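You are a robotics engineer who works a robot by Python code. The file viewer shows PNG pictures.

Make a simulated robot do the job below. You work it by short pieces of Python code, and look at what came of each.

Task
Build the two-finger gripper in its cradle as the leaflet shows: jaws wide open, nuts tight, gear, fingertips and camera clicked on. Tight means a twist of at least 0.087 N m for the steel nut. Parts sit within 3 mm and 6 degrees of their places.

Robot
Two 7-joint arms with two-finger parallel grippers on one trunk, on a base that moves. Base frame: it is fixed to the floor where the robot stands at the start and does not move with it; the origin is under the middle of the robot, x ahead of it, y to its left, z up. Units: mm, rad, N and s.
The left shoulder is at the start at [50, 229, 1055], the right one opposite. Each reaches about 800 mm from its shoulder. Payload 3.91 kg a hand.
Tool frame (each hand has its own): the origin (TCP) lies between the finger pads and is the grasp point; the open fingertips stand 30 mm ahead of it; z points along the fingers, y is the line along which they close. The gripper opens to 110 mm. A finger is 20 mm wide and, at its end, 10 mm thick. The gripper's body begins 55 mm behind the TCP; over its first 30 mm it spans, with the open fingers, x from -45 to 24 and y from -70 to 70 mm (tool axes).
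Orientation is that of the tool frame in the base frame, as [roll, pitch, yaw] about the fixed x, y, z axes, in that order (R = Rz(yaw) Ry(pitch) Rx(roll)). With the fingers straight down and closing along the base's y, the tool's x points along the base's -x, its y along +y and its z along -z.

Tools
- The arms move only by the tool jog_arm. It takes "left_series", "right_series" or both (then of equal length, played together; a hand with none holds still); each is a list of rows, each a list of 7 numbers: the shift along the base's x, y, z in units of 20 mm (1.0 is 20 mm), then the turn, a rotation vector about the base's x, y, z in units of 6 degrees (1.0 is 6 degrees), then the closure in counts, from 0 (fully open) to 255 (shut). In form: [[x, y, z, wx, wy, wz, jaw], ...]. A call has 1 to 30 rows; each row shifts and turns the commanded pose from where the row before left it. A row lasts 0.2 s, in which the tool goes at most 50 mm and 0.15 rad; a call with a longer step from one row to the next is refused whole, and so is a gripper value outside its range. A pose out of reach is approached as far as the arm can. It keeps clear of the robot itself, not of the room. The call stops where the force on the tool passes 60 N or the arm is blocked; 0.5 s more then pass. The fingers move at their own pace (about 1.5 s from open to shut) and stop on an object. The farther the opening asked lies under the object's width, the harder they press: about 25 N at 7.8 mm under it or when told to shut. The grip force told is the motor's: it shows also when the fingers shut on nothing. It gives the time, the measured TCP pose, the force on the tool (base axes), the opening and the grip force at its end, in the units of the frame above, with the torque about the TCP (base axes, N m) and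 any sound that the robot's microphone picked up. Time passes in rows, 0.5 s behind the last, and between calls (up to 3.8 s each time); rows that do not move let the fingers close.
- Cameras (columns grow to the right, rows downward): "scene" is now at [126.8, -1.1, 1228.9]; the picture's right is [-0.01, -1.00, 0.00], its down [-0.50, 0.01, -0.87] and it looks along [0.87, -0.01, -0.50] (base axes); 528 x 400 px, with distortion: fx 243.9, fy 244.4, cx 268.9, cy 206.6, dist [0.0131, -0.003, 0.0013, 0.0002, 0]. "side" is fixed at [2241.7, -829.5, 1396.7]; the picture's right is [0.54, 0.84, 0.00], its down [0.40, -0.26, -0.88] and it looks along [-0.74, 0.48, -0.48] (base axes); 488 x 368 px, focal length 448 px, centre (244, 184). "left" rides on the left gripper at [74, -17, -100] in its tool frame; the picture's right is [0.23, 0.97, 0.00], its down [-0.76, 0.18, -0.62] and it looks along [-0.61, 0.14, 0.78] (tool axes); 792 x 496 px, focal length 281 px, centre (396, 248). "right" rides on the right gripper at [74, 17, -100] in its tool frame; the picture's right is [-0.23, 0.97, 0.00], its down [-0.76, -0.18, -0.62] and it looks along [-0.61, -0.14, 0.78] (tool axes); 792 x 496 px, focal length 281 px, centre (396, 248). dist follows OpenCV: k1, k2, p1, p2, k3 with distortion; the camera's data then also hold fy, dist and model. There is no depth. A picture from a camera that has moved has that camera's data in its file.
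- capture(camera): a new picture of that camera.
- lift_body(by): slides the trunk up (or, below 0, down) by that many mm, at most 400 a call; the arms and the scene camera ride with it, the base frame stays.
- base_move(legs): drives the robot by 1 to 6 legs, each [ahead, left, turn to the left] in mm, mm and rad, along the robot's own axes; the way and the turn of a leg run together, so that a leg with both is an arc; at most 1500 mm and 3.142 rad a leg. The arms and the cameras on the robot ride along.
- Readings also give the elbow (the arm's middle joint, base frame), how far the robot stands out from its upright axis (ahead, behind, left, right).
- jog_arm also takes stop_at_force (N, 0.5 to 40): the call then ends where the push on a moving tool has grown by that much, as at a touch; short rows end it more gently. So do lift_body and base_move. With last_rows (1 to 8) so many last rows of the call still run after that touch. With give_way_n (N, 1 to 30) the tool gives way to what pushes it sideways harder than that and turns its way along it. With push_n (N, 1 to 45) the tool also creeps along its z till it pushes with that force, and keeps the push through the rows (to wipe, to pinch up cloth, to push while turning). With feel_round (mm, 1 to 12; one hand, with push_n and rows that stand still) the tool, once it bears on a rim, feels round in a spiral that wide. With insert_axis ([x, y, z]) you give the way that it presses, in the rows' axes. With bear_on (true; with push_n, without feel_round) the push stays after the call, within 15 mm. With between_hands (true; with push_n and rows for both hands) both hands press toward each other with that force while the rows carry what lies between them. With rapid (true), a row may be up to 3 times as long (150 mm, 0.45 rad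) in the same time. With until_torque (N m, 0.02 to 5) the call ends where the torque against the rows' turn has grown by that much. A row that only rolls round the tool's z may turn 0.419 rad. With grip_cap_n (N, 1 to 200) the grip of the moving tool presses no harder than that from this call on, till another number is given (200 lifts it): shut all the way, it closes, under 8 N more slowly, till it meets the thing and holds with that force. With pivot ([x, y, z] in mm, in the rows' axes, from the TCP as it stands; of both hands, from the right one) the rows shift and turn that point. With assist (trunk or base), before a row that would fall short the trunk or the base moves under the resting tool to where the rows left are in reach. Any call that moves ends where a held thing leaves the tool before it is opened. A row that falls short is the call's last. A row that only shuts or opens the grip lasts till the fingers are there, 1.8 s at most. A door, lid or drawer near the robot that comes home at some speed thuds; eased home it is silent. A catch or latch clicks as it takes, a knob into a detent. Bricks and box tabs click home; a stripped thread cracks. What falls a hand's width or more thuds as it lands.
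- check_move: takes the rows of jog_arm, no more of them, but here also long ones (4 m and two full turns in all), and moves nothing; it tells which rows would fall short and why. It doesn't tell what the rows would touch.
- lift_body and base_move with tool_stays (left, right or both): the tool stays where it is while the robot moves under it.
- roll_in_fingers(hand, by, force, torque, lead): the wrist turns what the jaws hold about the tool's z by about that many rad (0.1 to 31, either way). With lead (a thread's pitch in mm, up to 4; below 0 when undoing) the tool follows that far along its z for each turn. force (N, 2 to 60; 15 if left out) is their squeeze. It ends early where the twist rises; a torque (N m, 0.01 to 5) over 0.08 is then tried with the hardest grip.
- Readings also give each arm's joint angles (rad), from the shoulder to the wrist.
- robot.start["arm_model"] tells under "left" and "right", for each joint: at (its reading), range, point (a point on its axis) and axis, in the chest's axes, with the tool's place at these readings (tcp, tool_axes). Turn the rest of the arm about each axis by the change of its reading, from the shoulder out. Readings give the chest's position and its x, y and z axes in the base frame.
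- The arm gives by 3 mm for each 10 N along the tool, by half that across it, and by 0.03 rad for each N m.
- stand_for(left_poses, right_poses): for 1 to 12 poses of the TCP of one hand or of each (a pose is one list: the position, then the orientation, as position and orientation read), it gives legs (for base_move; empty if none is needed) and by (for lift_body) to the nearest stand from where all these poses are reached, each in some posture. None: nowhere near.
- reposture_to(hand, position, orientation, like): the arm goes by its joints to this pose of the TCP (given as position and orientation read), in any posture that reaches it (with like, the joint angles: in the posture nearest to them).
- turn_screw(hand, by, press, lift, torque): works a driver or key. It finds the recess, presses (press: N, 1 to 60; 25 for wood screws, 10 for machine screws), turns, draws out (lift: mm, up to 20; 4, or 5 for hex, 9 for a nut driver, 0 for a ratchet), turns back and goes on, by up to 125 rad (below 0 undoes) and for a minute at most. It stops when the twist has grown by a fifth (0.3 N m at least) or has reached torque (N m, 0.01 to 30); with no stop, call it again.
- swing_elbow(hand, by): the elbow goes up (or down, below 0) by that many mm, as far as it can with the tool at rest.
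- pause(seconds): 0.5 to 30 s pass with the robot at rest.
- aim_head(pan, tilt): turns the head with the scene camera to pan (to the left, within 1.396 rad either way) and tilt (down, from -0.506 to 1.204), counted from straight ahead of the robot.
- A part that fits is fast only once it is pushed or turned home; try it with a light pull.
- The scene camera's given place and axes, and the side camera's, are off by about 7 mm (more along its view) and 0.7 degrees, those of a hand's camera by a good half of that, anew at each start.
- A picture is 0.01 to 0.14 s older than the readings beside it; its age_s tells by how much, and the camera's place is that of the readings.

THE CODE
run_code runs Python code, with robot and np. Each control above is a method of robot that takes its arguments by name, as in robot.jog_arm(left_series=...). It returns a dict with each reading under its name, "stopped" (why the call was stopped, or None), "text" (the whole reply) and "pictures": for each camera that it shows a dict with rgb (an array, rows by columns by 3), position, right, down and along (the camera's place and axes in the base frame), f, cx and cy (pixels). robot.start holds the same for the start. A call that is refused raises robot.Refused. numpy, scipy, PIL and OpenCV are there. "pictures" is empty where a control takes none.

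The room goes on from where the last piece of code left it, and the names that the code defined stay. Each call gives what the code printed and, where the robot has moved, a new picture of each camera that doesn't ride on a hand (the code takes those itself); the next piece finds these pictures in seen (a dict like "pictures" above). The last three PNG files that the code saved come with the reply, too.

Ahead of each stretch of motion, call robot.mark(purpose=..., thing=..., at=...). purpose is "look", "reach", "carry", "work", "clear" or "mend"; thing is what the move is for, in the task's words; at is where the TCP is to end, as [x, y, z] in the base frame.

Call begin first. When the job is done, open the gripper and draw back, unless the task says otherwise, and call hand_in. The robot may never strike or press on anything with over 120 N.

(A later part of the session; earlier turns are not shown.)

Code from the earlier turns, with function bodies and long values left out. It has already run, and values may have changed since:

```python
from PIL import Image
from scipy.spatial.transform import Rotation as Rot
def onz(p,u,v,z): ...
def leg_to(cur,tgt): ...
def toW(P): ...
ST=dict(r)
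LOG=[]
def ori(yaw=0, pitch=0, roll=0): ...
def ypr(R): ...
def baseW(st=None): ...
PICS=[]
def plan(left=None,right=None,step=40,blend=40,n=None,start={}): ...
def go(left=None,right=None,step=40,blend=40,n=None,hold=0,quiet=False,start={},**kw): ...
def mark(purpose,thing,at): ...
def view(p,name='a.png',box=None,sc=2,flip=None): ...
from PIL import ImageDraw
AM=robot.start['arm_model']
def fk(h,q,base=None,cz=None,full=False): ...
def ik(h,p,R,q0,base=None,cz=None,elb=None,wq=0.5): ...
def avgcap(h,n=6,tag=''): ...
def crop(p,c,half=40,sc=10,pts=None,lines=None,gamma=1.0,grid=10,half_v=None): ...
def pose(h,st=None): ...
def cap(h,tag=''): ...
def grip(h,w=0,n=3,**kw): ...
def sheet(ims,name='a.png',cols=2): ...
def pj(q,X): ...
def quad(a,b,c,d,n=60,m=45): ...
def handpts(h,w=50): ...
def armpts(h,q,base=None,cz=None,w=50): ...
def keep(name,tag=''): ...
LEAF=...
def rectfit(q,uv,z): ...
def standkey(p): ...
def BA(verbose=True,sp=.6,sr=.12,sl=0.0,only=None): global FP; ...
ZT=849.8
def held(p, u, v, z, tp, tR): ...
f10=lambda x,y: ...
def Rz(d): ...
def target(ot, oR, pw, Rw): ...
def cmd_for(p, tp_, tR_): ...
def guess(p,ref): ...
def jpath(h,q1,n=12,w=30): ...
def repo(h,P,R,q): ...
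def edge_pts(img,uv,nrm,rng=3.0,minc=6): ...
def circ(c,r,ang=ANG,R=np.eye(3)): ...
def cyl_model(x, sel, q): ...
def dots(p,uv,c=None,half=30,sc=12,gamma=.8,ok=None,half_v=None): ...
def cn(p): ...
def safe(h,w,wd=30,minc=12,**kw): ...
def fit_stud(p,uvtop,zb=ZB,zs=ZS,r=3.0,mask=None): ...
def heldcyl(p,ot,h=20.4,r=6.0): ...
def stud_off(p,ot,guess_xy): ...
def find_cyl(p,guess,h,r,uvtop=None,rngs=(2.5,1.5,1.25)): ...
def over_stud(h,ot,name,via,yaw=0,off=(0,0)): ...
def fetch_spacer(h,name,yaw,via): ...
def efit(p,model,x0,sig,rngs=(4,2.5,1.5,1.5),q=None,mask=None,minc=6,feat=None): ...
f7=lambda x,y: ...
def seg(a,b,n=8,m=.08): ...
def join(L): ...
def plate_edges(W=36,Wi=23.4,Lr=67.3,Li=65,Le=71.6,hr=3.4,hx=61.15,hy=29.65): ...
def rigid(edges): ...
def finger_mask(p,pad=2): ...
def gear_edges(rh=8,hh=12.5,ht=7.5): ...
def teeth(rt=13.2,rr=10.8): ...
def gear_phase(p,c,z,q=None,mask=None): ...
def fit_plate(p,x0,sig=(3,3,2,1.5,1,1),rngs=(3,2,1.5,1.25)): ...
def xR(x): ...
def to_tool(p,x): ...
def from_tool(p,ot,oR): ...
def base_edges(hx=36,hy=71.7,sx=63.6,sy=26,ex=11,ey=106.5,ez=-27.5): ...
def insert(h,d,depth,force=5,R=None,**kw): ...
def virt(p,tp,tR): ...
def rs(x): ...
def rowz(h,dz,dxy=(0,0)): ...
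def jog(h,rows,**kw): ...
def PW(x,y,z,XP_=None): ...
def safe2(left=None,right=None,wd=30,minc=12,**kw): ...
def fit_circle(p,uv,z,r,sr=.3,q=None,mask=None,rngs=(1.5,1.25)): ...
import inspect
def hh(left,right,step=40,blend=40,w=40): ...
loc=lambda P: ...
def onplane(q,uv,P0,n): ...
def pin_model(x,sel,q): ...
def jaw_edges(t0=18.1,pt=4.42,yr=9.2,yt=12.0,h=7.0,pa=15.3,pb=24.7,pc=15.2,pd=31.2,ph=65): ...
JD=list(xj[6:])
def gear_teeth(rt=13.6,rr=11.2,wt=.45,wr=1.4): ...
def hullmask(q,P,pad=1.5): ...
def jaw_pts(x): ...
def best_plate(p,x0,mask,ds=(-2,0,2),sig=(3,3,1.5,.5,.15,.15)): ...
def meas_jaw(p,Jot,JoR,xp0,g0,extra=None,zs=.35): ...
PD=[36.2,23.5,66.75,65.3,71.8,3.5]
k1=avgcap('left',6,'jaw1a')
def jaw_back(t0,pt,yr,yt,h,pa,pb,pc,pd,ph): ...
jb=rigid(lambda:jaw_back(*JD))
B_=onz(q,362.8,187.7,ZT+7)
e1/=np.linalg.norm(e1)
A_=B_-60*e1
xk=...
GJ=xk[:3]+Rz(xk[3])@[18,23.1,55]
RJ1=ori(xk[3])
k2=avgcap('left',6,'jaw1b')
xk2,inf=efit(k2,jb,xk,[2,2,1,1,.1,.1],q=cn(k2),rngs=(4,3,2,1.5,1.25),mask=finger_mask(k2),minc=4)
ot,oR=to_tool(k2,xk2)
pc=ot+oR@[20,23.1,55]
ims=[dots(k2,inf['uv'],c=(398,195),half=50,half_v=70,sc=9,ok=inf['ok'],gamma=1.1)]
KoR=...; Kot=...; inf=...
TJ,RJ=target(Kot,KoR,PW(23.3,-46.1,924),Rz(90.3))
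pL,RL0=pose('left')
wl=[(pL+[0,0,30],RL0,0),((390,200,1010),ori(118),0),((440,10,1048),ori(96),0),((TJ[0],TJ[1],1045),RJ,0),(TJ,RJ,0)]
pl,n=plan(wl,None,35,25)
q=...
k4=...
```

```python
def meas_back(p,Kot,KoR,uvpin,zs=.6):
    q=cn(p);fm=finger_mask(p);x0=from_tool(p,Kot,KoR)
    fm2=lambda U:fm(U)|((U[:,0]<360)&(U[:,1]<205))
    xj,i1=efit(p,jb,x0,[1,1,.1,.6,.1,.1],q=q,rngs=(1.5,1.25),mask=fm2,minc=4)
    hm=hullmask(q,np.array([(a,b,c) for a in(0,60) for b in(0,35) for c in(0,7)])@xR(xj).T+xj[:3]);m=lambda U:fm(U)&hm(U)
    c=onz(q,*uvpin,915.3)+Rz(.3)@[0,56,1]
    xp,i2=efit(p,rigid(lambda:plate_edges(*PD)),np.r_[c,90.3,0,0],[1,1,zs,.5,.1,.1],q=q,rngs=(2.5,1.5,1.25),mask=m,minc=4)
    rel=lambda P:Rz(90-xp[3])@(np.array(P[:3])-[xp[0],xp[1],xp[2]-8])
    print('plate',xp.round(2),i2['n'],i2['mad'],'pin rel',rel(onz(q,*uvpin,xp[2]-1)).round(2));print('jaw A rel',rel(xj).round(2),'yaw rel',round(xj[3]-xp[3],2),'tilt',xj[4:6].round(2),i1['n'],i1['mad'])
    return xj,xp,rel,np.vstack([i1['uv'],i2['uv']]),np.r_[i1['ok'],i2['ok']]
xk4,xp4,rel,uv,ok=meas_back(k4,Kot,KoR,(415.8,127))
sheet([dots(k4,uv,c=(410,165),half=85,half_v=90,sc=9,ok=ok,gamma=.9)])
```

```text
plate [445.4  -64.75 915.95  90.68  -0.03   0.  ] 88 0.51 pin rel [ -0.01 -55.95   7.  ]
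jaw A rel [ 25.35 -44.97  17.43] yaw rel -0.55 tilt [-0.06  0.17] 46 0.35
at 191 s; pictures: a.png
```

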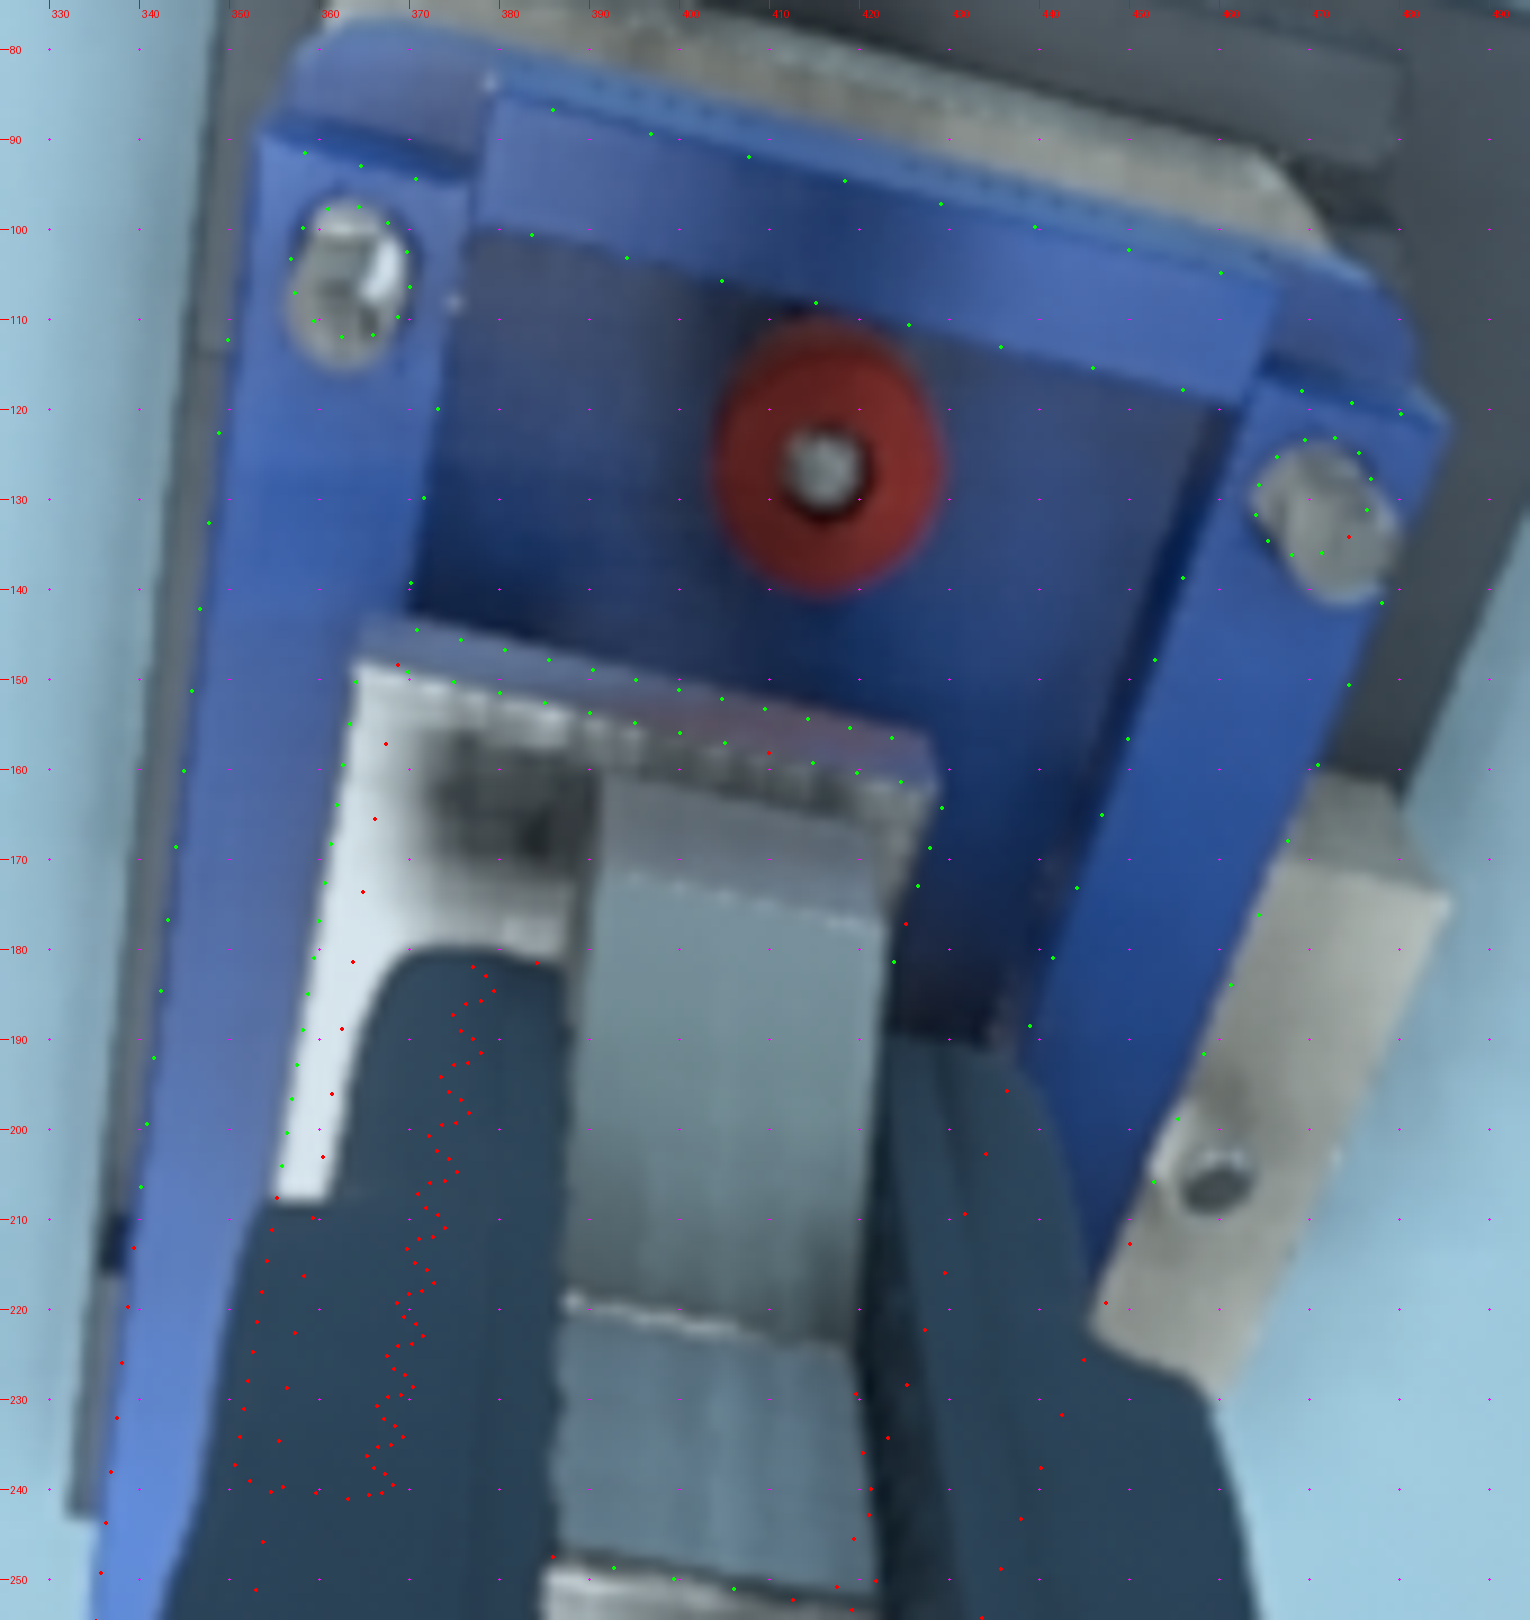

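```python
pL,RL0=pose('left');Rn=Rz(.65)@RL0
Aw=xk4[:3];At=Aw+Rz(xp4[3]-90)@(np.array([22.8,-46.1,10.0])-rel(xk4));T=At-Rz(.65)@(Aw-pL);print(T-pL)
r=go(left=[(T,Rn,0)],n=3)
k5=avgcap('left',6,'jaw1 hover2');view(k5,'b.png',box=(330,60,500,250),sc=4)
uvp=pj(cn(k5),PW(0,-56,915.3,xp4))[0];ct,rr,m=fit_circle(k5,uvp,915.3,6.9,rngs=(4,3,2,1.5));uvp=pj(cn(k5),ct)[0];print(uvp,rr,m)
xk5,xp5,rel,uv,ok=meas_back(k5,Kot,KoR,uvp)
sheet([dots(k5,uv,c=(410,165),half=85,half_v=90,sc=9,ok=ok,gamma=.9)])
```

```text
[-2.74 -1.42 -7.43]
left pos [447.8 -93.3 970. ] ypr [90.73  0.06 -0.09] F [ 0.4 -0.2 -1.4] T [0.02 0.   0.02] w 15.7 gf 20.4 elb [ 391.  204. 1161.] q [1.419, -0.117, -1.524, 1.236, -1.737, 1.583, -0.11]
t 192.4 stopped None base [26.5  67.11 -0.1 ] chest z 1205.9 {"left joints allow a turn about the tool's z of": [2.793, -3.142]}
[413.62 133.41] 7.476411292422476 0.45
plate [445.94 -63.74 916.19  90.46  -0.02   0.  ] 89 0.47 pin rel [ -0.09 -56.54   7.  ]
jaw A rel [ 23.9  -46.54   8.92] yaw rel 0.61 tilt [-0.17  0.31] 49 0.5
at 192 s; pictures: scene, side, b.png, a.png
```

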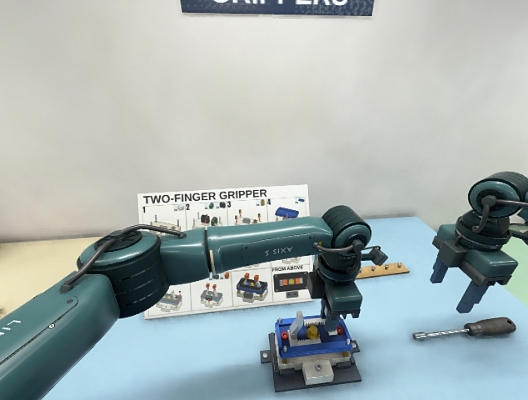

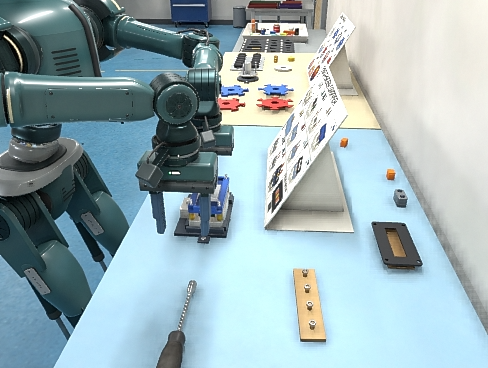

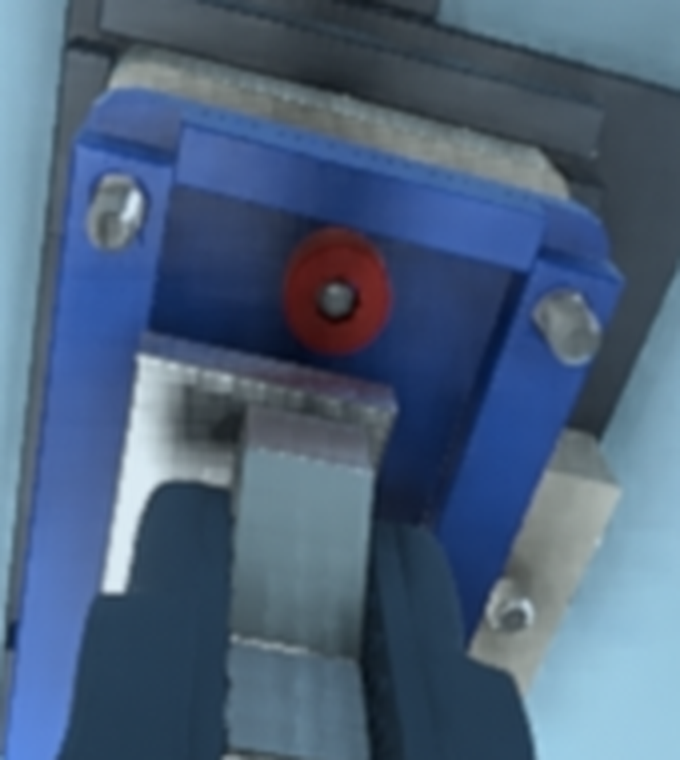

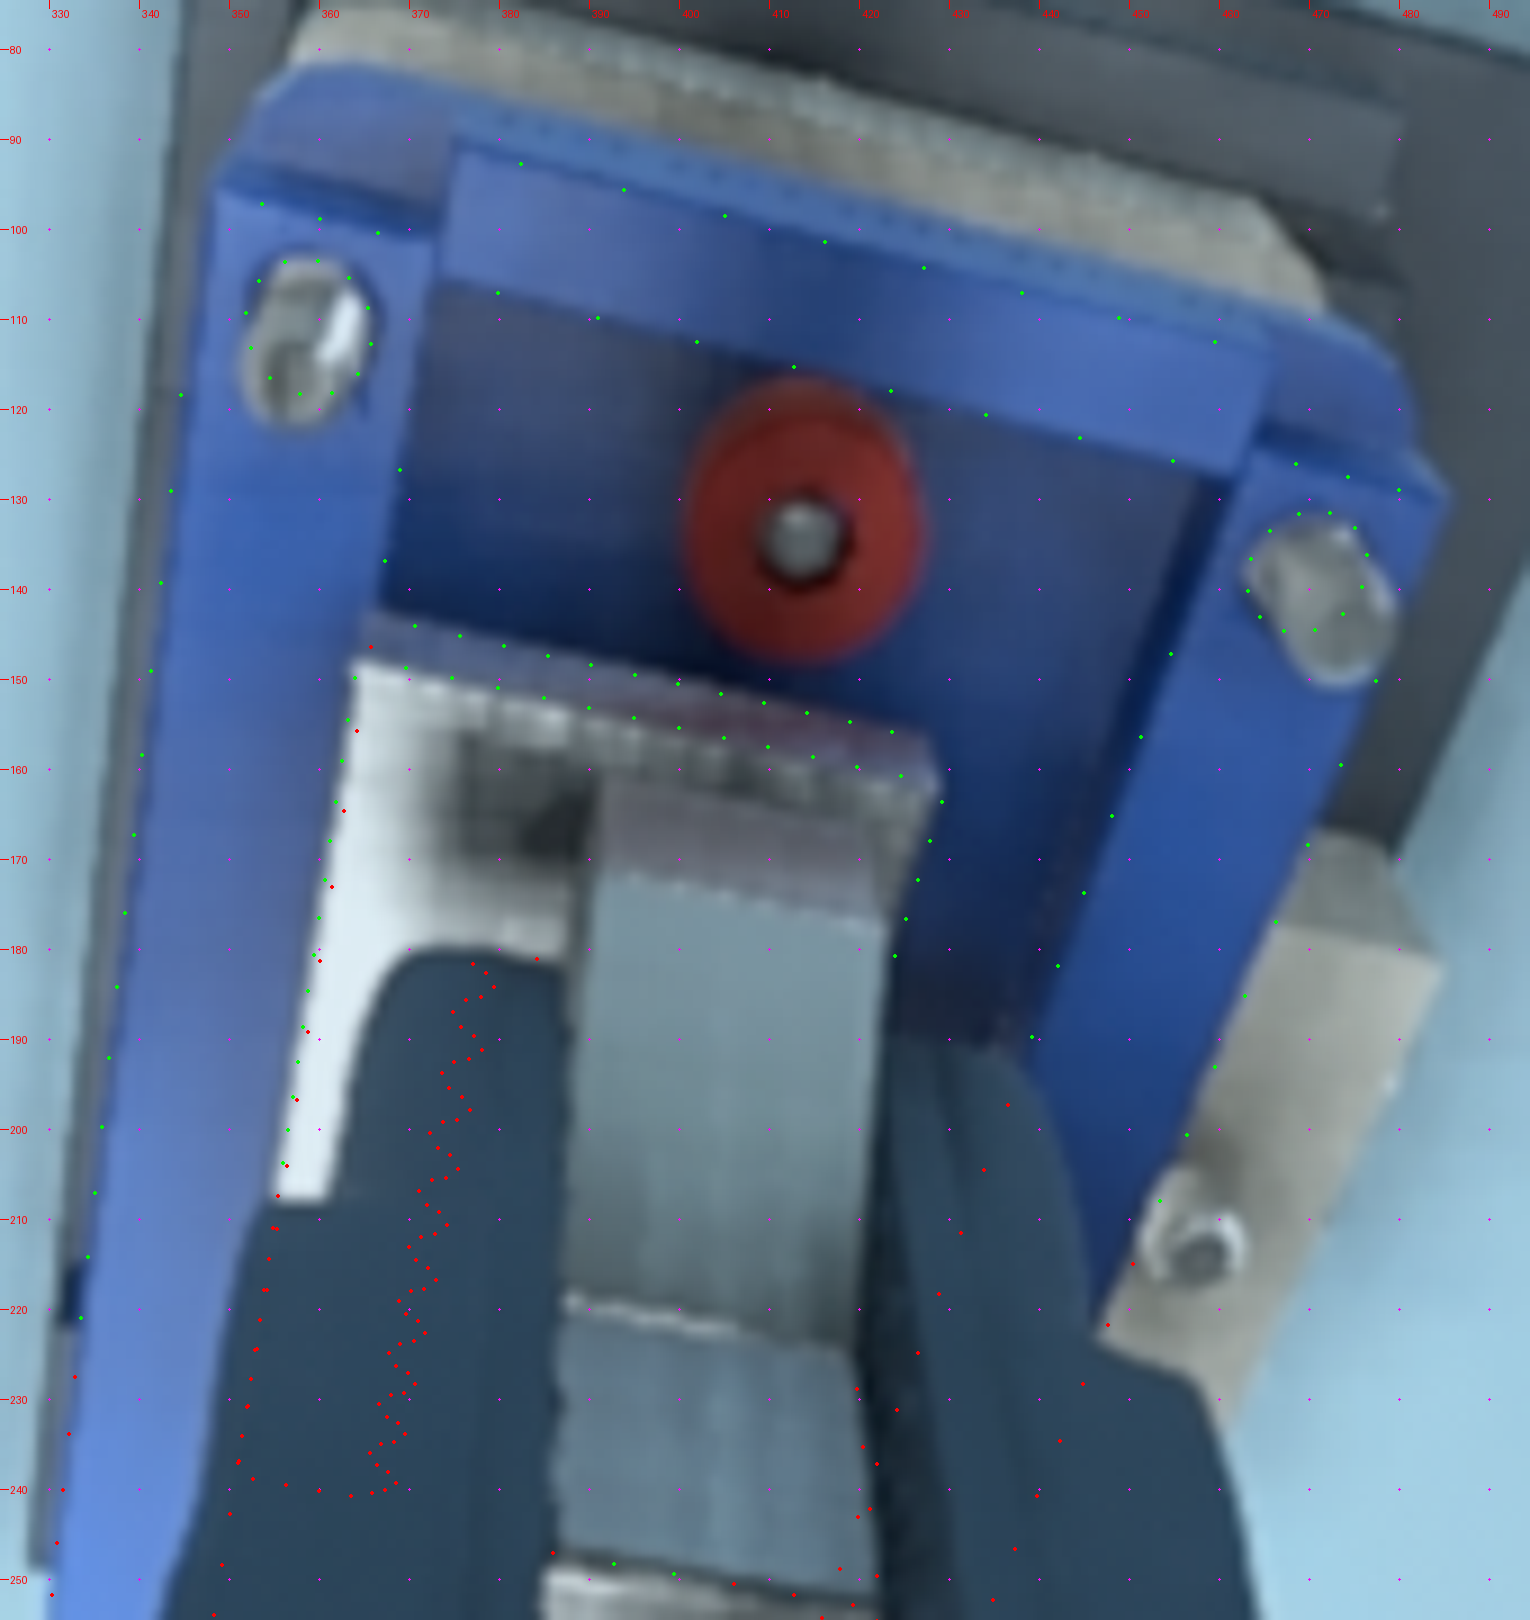

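```python
p0=pose('left')[0]
rows=[rowz('left',0,(-1.35,0.35)),rowz('left',-1.5),rowz('left',-2.5),rowz('left',-3),rowz('left',-4.5)]
r=jog('left',rows,stop_at_force=5);print('went',pose('left')[0]-p0)
k6=avgcap('left',6,'jaw1 down')
uvp=pj(cn(k6),PW(0,-56,915.3,xp5))[0];ct,rr,m=fit_circle(k6,uvp,915.3,2.9,rngs=(4,3,2,1.5));uvp=pj(cn(k6),ct)[0];print(uvp,rr,m)
xk6,xp6,rel,uv,ok=meas_back(k6,Kot,KoR,uvp)
sheet([dots(k6,uv,c=(410,175),half=85,half_v=90,sc=9,ok=ok,gamma=.9)])
```

```text
left pos [448.  -93.3 960.2] ypr [90.73  0.06 -0.09] F [ 0.1 -0.3 -0.2] T [ 0.01 -0.02 -0.04] w 15.7 gf 19.7 elb [ 390.  201. 1154.] q [1.405, -0.117, -1.536, 1.234, -1.745, 1.569, -0.108]
t 194.2 stopped stopped in row 5 (left hand): the force on the tool changed by as much as was asked; the commanded pose now lies on the row's line, as far along as the tool got base [26.5  67.11 -0.1 ] chest z 1205.9 {"left joints allow a turn about the tool's z of": [2.793, -3.142], 'stopped in row 5 (left hand)': "the force on the tool changed by as much as was asked; the commanded pose now lies on the row's line, as far along as the tool got"}
went [-1.73  0.33 -9.15]
[411.95 139.22] 1.8913252163636267 0.07
plate [446.03 -63.84 916.85  90.27   0.02  -0.01] 70 0.39 pin rel [ -0.27 -56.03   7.  ]
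jaw A rel [ 22.31 -46.    -0.8 ] yaw rel 0.58 tilt [-0.05  0.23] 51 0.26
at 194 s; pictures: scene, side, a.png
```

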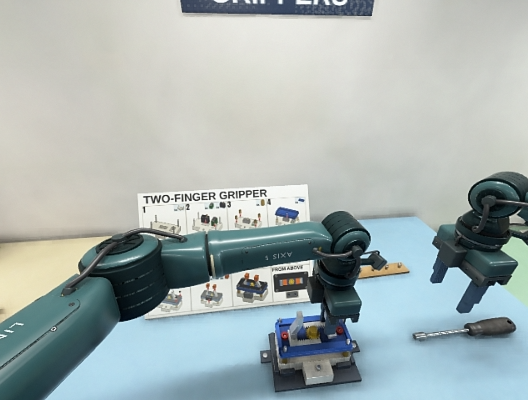

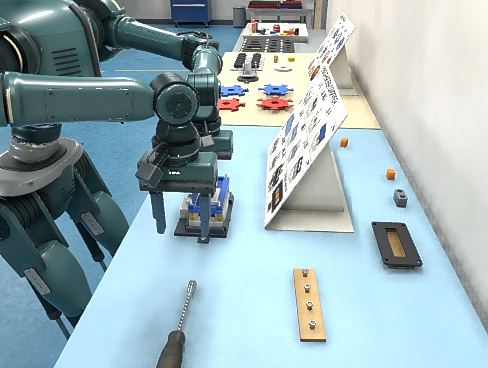

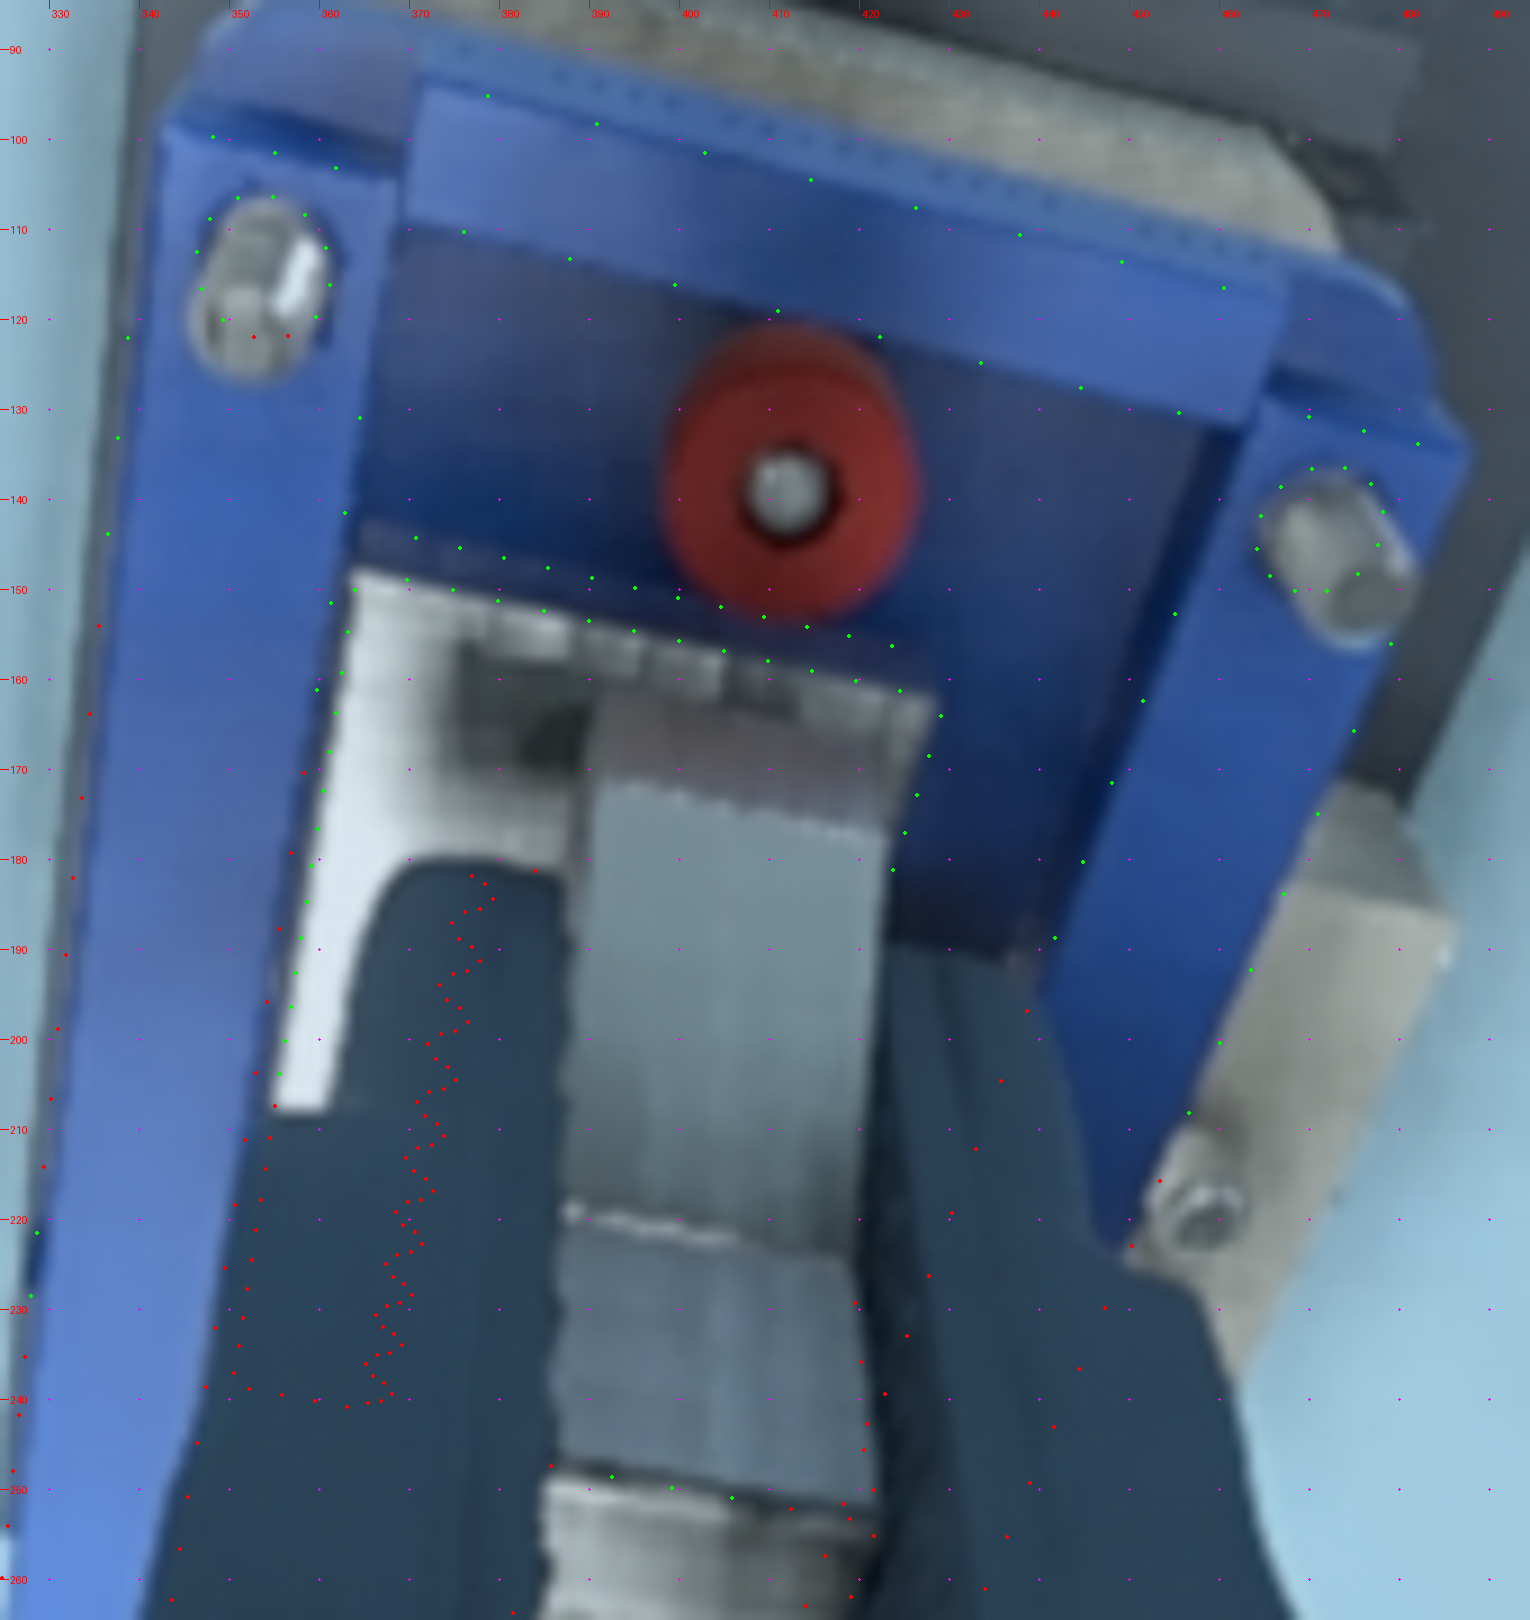

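```python
print(np.array(AM['right']['range']).round(2).tolist(),np.array(AM['left']['range']).round(2).tolist())
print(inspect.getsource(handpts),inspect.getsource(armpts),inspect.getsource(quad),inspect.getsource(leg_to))
print(len(LEAF),LEAF.min(0),LEAF.max(0))
for l in LOG:
    if l['time']>20 and l['time']<110: print(l['time'],baseW(l).round(2),l['chest position'][2],pose('left',l)[0].round(0),ypr(pose('left',l)[1]).round(0),np.round(l['left_joint angles'],2),toW(l['left_elbow']).round(0),(l['stopped'] or '')[:60],l['stands out'])
```

```text
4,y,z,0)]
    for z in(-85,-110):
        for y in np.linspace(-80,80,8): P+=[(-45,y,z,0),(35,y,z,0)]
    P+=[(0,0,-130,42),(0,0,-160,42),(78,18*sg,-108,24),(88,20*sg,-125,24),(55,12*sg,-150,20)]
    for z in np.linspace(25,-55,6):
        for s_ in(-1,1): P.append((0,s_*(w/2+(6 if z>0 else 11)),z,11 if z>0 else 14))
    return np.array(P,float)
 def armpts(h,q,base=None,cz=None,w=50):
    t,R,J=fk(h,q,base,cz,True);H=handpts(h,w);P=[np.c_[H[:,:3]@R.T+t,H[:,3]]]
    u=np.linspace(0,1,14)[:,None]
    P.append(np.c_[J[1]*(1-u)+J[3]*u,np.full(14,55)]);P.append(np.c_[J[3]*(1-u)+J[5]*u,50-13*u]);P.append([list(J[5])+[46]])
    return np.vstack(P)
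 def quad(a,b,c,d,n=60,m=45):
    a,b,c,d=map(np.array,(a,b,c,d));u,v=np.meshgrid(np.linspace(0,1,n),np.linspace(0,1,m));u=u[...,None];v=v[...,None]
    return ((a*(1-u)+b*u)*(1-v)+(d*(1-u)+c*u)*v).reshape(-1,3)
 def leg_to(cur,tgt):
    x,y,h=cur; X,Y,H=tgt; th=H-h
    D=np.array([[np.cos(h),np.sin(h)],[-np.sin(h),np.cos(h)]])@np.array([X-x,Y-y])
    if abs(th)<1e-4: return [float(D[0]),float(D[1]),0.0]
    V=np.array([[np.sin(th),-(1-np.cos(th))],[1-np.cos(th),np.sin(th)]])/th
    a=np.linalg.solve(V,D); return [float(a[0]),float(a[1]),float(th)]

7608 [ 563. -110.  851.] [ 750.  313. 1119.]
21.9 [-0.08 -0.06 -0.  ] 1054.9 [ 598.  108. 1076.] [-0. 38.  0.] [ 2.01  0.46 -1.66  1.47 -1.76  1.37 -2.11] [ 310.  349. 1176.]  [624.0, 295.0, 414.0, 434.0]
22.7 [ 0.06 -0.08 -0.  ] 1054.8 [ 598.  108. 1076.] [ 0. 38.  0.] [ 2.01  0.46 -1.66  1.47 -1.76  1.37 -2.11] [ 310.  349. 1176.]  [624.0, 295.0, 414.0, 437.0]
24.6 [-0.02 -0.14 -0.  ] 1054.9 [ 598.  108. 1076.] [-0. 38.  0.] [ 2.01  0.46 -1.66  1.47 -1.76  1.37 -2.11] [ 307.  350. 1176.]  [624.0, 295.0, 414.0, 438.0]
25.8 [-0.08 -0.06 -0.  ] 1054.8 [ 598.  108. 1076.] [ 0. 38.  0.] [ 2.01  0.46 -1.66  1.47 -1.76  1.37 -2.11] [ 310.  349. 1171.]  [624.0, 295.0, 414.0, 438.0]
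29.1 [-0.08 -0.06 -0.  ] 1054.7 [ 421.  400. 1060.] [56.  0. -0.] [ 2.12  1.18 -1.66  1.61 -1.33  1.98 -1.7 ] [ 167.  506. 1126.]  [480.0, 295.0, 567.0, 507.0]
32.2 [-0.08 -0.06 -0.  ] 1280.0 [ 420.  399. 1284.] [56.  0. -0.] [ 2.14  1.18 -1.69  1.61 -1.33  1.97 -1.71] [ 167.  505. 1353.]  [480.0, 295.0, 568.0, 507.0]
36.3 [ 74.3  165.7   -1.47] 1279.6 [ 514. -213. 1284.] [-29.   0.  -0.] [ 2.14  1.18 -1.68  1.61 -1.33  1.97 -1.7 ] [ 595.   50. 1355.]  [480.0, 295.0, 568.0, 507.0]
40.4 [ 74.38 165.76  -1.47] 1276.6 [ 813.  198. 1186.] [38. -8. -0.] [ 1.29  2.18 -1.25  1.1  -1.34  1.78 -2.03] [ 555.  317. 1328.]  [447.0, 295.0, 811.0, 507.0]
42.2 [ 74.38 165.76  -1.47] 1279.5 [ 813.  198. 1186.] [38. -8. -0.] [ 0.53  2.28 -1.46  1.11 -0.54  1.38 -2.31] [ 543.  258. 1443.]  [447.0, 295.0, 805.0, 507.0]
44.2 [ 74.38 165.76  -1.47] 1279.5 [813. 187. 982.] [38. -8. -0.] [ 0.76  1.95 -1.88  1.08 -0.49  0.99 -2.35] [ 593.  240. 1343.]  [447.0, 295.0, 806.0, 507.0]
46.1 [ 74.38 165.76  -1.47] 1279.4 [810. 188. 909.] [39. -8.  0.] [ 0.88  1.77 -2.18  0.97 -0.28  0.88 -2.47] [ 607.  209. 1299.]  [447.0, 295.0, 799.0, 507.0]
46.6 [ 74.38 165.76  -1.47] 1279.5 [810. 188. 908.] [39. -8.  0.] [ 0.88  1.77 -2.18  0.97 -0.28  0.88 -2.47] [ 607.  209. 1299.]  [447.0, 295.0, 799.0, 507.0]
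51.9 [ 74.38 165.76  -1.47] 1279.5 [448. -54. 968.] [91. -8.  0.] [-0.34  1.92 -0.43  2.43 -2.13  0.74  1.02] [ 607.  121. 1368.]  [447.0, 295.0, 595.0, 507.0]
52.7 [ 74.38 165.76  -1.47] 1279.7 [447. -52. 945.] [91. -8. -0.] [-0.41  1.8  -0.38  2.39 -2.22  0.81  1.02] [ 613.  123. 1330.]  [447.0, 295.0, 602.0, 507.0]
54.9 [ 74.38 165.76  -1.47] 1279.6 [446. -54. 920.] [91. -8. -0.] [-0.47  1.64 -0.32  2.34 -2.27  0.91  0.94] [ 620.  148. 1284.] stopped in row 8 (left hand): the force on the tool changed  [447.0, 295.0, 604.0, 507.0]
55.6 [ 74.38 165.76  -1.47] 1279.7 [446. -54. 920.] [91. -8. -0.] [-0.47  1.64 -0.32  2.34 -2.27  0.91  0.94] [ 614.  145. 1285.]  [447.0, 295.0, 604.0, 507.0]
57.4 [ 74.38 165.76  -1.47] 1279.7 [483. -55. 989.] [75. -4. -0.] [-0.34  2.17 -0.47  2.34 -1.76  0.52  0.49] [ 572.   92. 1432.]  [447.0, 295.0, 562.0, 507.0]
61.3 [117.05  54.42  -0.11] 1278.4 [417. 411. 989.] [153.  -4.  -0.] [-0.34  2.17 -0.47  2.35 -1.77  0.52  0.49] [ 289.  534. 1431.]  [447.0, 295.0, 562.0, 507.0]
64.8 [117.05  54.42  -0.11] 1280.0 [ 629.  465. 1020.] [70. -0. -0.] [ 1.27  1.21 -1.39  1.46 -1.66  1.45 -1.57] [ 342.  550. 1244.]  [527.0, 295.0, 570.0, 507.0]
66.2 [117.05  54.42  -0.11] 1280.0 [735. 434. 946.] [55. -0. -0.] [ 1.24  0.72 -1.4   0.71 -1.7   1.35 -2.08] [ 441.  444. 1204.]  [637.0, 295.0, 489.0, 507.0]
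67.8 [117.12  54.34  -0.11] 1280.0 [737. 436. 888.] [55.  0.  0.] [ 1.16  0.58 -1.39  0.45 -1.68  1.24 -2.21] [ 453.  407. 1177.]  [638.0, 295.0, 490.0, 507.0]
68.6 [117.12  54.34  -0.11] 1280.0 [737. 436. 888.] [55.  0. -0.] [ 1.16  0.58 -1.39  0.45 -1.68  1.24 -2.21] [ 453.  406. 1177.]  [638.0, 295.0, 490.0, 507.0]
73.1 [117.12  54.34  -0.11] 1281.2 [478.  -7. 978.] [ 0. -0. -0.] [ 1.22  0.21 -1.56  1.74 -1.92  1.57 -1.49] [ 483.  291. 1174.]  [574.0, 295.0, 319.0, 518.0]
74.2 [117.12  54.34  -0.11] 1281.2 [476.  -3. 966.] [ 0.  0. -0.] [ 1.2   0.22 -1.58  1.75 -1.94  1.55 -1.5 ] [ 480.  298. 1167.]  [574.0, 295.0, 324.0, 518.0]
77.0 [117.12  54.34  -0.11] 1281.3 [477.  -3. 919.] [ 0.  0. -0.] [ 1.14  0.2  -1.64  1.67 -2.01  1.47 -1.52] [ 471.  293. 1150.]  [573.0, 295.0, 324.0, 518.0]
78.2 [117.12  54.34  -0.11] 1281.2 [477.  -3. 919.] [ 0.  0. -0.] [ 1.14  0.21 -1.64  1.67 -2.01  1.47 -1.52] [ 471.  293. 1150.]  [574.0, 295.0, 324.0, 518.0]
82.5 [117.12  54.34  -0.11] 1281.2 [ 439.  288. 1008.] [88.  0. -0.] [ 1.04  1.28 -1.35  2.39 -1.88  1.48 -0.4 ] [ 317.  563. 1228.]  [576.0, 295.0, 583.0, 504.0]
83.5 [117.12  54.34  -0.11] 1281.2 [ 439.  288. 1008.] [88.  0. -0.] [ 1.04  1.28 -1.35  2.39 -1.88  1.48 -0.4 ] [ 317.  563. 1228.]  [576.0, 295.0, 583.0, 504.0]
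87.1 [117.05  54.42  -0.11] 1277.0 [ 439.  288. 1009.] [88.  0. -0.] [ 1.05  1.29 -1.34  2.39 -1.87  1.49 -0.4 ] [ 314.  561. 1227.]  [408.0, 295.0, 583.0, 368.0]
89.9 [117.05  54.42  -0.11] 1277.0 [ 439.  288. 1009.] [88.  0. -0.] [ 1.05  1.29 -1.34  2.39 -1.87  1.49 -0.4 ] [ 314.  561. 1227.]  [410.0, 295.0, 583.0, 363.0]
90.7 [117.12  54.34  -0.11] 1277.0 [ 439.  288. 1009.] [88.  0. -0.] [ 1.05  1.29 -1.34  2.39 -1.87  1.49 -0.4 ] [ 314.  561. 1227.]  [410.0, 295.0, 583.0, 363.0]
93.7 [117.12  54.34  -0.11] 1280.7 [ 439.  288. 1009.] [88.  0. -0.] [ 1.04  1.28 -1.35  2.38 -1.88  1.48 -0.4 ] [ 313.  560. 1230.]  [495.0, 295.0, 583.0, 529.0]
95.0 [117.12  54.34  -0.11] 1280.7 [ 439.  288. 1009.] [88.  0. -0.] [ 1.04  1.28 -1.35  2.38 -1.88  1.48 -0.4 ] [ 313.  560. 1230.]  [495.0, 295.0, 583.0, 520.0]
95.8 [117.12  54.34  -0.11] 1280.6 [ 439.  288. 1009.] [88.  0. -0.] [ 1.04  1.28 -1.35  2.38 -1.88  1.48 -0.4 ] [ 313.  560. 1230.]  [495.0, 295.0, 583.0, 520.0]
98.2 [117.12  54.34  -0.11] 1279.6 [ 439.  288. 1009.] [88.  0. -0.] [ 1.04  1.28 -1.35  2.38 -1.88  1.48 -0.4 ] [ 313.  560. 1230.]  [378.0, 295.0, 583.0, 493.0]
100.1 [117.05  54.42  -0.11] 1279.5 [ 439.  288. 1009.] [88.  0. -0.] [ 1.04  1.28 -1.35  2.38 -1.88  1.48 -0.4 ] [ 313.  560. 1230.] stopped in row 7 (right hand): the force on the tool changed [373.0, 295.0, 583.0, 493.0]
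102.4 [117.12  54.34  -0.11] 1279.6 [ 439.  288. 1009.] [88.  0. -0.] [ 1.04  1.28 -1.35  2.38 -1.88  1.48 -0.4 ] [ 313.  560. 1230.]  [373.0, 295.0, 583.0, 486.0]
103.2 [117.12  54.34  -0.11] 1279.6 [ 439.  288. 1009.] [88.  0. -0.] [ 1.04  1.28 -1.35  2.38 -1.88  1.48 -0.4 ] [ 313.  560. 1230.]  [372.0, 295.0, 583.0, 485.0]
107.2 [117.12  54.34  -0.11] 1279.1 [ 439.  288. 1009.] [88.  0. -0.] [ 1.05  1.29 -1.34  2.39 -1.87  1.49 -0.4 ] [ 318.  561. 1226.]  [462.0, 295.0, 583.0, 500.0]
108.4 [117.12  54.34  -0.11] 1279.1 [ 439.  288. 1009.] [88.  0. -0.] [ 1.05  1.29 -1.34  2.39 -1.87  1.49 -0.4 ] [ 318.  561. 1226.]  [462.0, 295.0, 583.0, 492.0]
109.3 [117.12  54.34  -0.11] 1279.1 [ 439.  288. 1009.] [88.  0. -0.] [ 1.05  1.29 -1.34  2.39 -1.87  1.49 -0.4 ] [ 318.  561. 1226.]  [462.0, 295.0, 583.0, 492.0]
at 194 s; pictures: none, as the robot has not moved
```

```python
print(np.array(AM['right']['range']).round(2).tolist(),np.array(AM['left']['range']).round(2).tolist())
sc_=keep('scene','fore');q=np.array(ST['left_joint angles']);t,R,J=fk('left',q,full=True)
print(J.round(0),t)
im=Image.fromarray(sc_['rgb']).crop((60,190,400,360)).resize((1700,850),Image.LANCZOS);d=ImageDraw.Draw(im)
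E,Wr=J[3],J[5];ax=(Wr-E)/np.linalg.norm(Wr-E)
for s_ in range(0,301,30):
    P=Wr-ax*s_;v=P-sc_['position'];n=np.cross(ax,v);n/=np.linalg.norm(n)
    for rr,col in((0,'red'),(30,'yellow'),(-30,'yellow'),(40,'lime'),(-40,'lime'),(50,'magenta'),(-50,'magenta')):
        u=pj(sc_,[P+n*rr])[0];x,y=(u[0]-60+.5)*5,(u[1]-190+.5)*5;d.ellipse([x-3,y-3,x+3,y+3],fill=col)
im.save('a.png')
```

```text
[[-1.15, 2.97], [-0.4, 2.57], [-2.57, 2.57], [0.03, 2.51], [-2.86, 2.86], [-2.01, 2.01], [-3.0, 3.0]] [[-1.15, 2.97], [-0.4, 2.57], [-2.57, 2.57], [0.03, 2.51], [-2.86, 2.86], [-2.01, 2.01], [-3.0, 3.0]]
[[  93.  226. 1206.]
 [  99.  290. 1206.]
 [ 188.  270. 1191.]
 [ 393.  205. 1156.]
 [ 425.  112. 1152.]
 [ 450.  -91. 1152.]
 [ 450.  -91. 1097.]] [449.88 -90.36 961.6 ]
at 194 s; pictures: a.png
```

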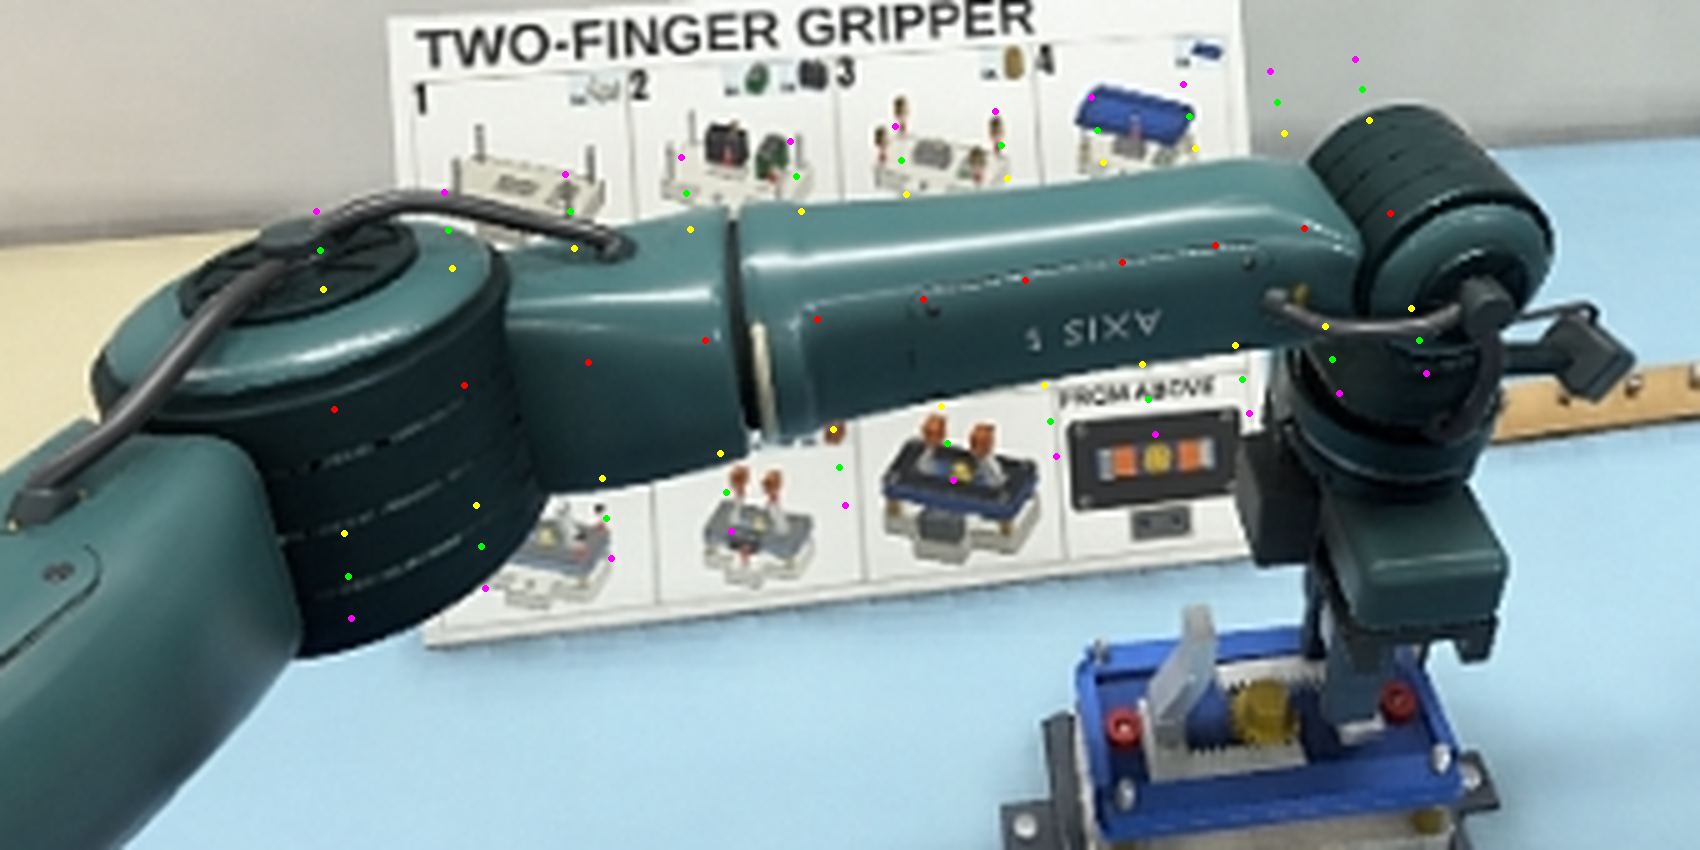

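```python
pr_=cap('right','park')
im=Image.fromarray(PICS[15]['rgb']).resize((1056,800),Image.LANCZOS);d=ImageDraw.Draw(im)
for a in np.linspace(0,2*np.pi,40):
    u=pj(PICS[15],[[75+330*np.cos(a),-315+330*np.sin(a),0]])[0]*2;d.ellipse([u[0]-2,u[1]-2,u[0]+2,u[1]+2],fill='red')
im2=Image.fromarray(pr_['rgb']);d=ImageDraw.Draw(im2)
for a in np.linspace(0,2*np.pi,40):
    u=pj(cn(pr_),[[75+330*np.cos(a),-315+330*np.sin(a),0]])[0];d.ellipse([u[0]-2,u[1]-2,u[0]+2,u[1]+2],fill='red')
sheet([im,im2,Image.fromarray(PICS[14]['rgb']),Image.fromarray(PICS[40]['rgb'])])
```

```text
at 194 s; pictures: a.png
```

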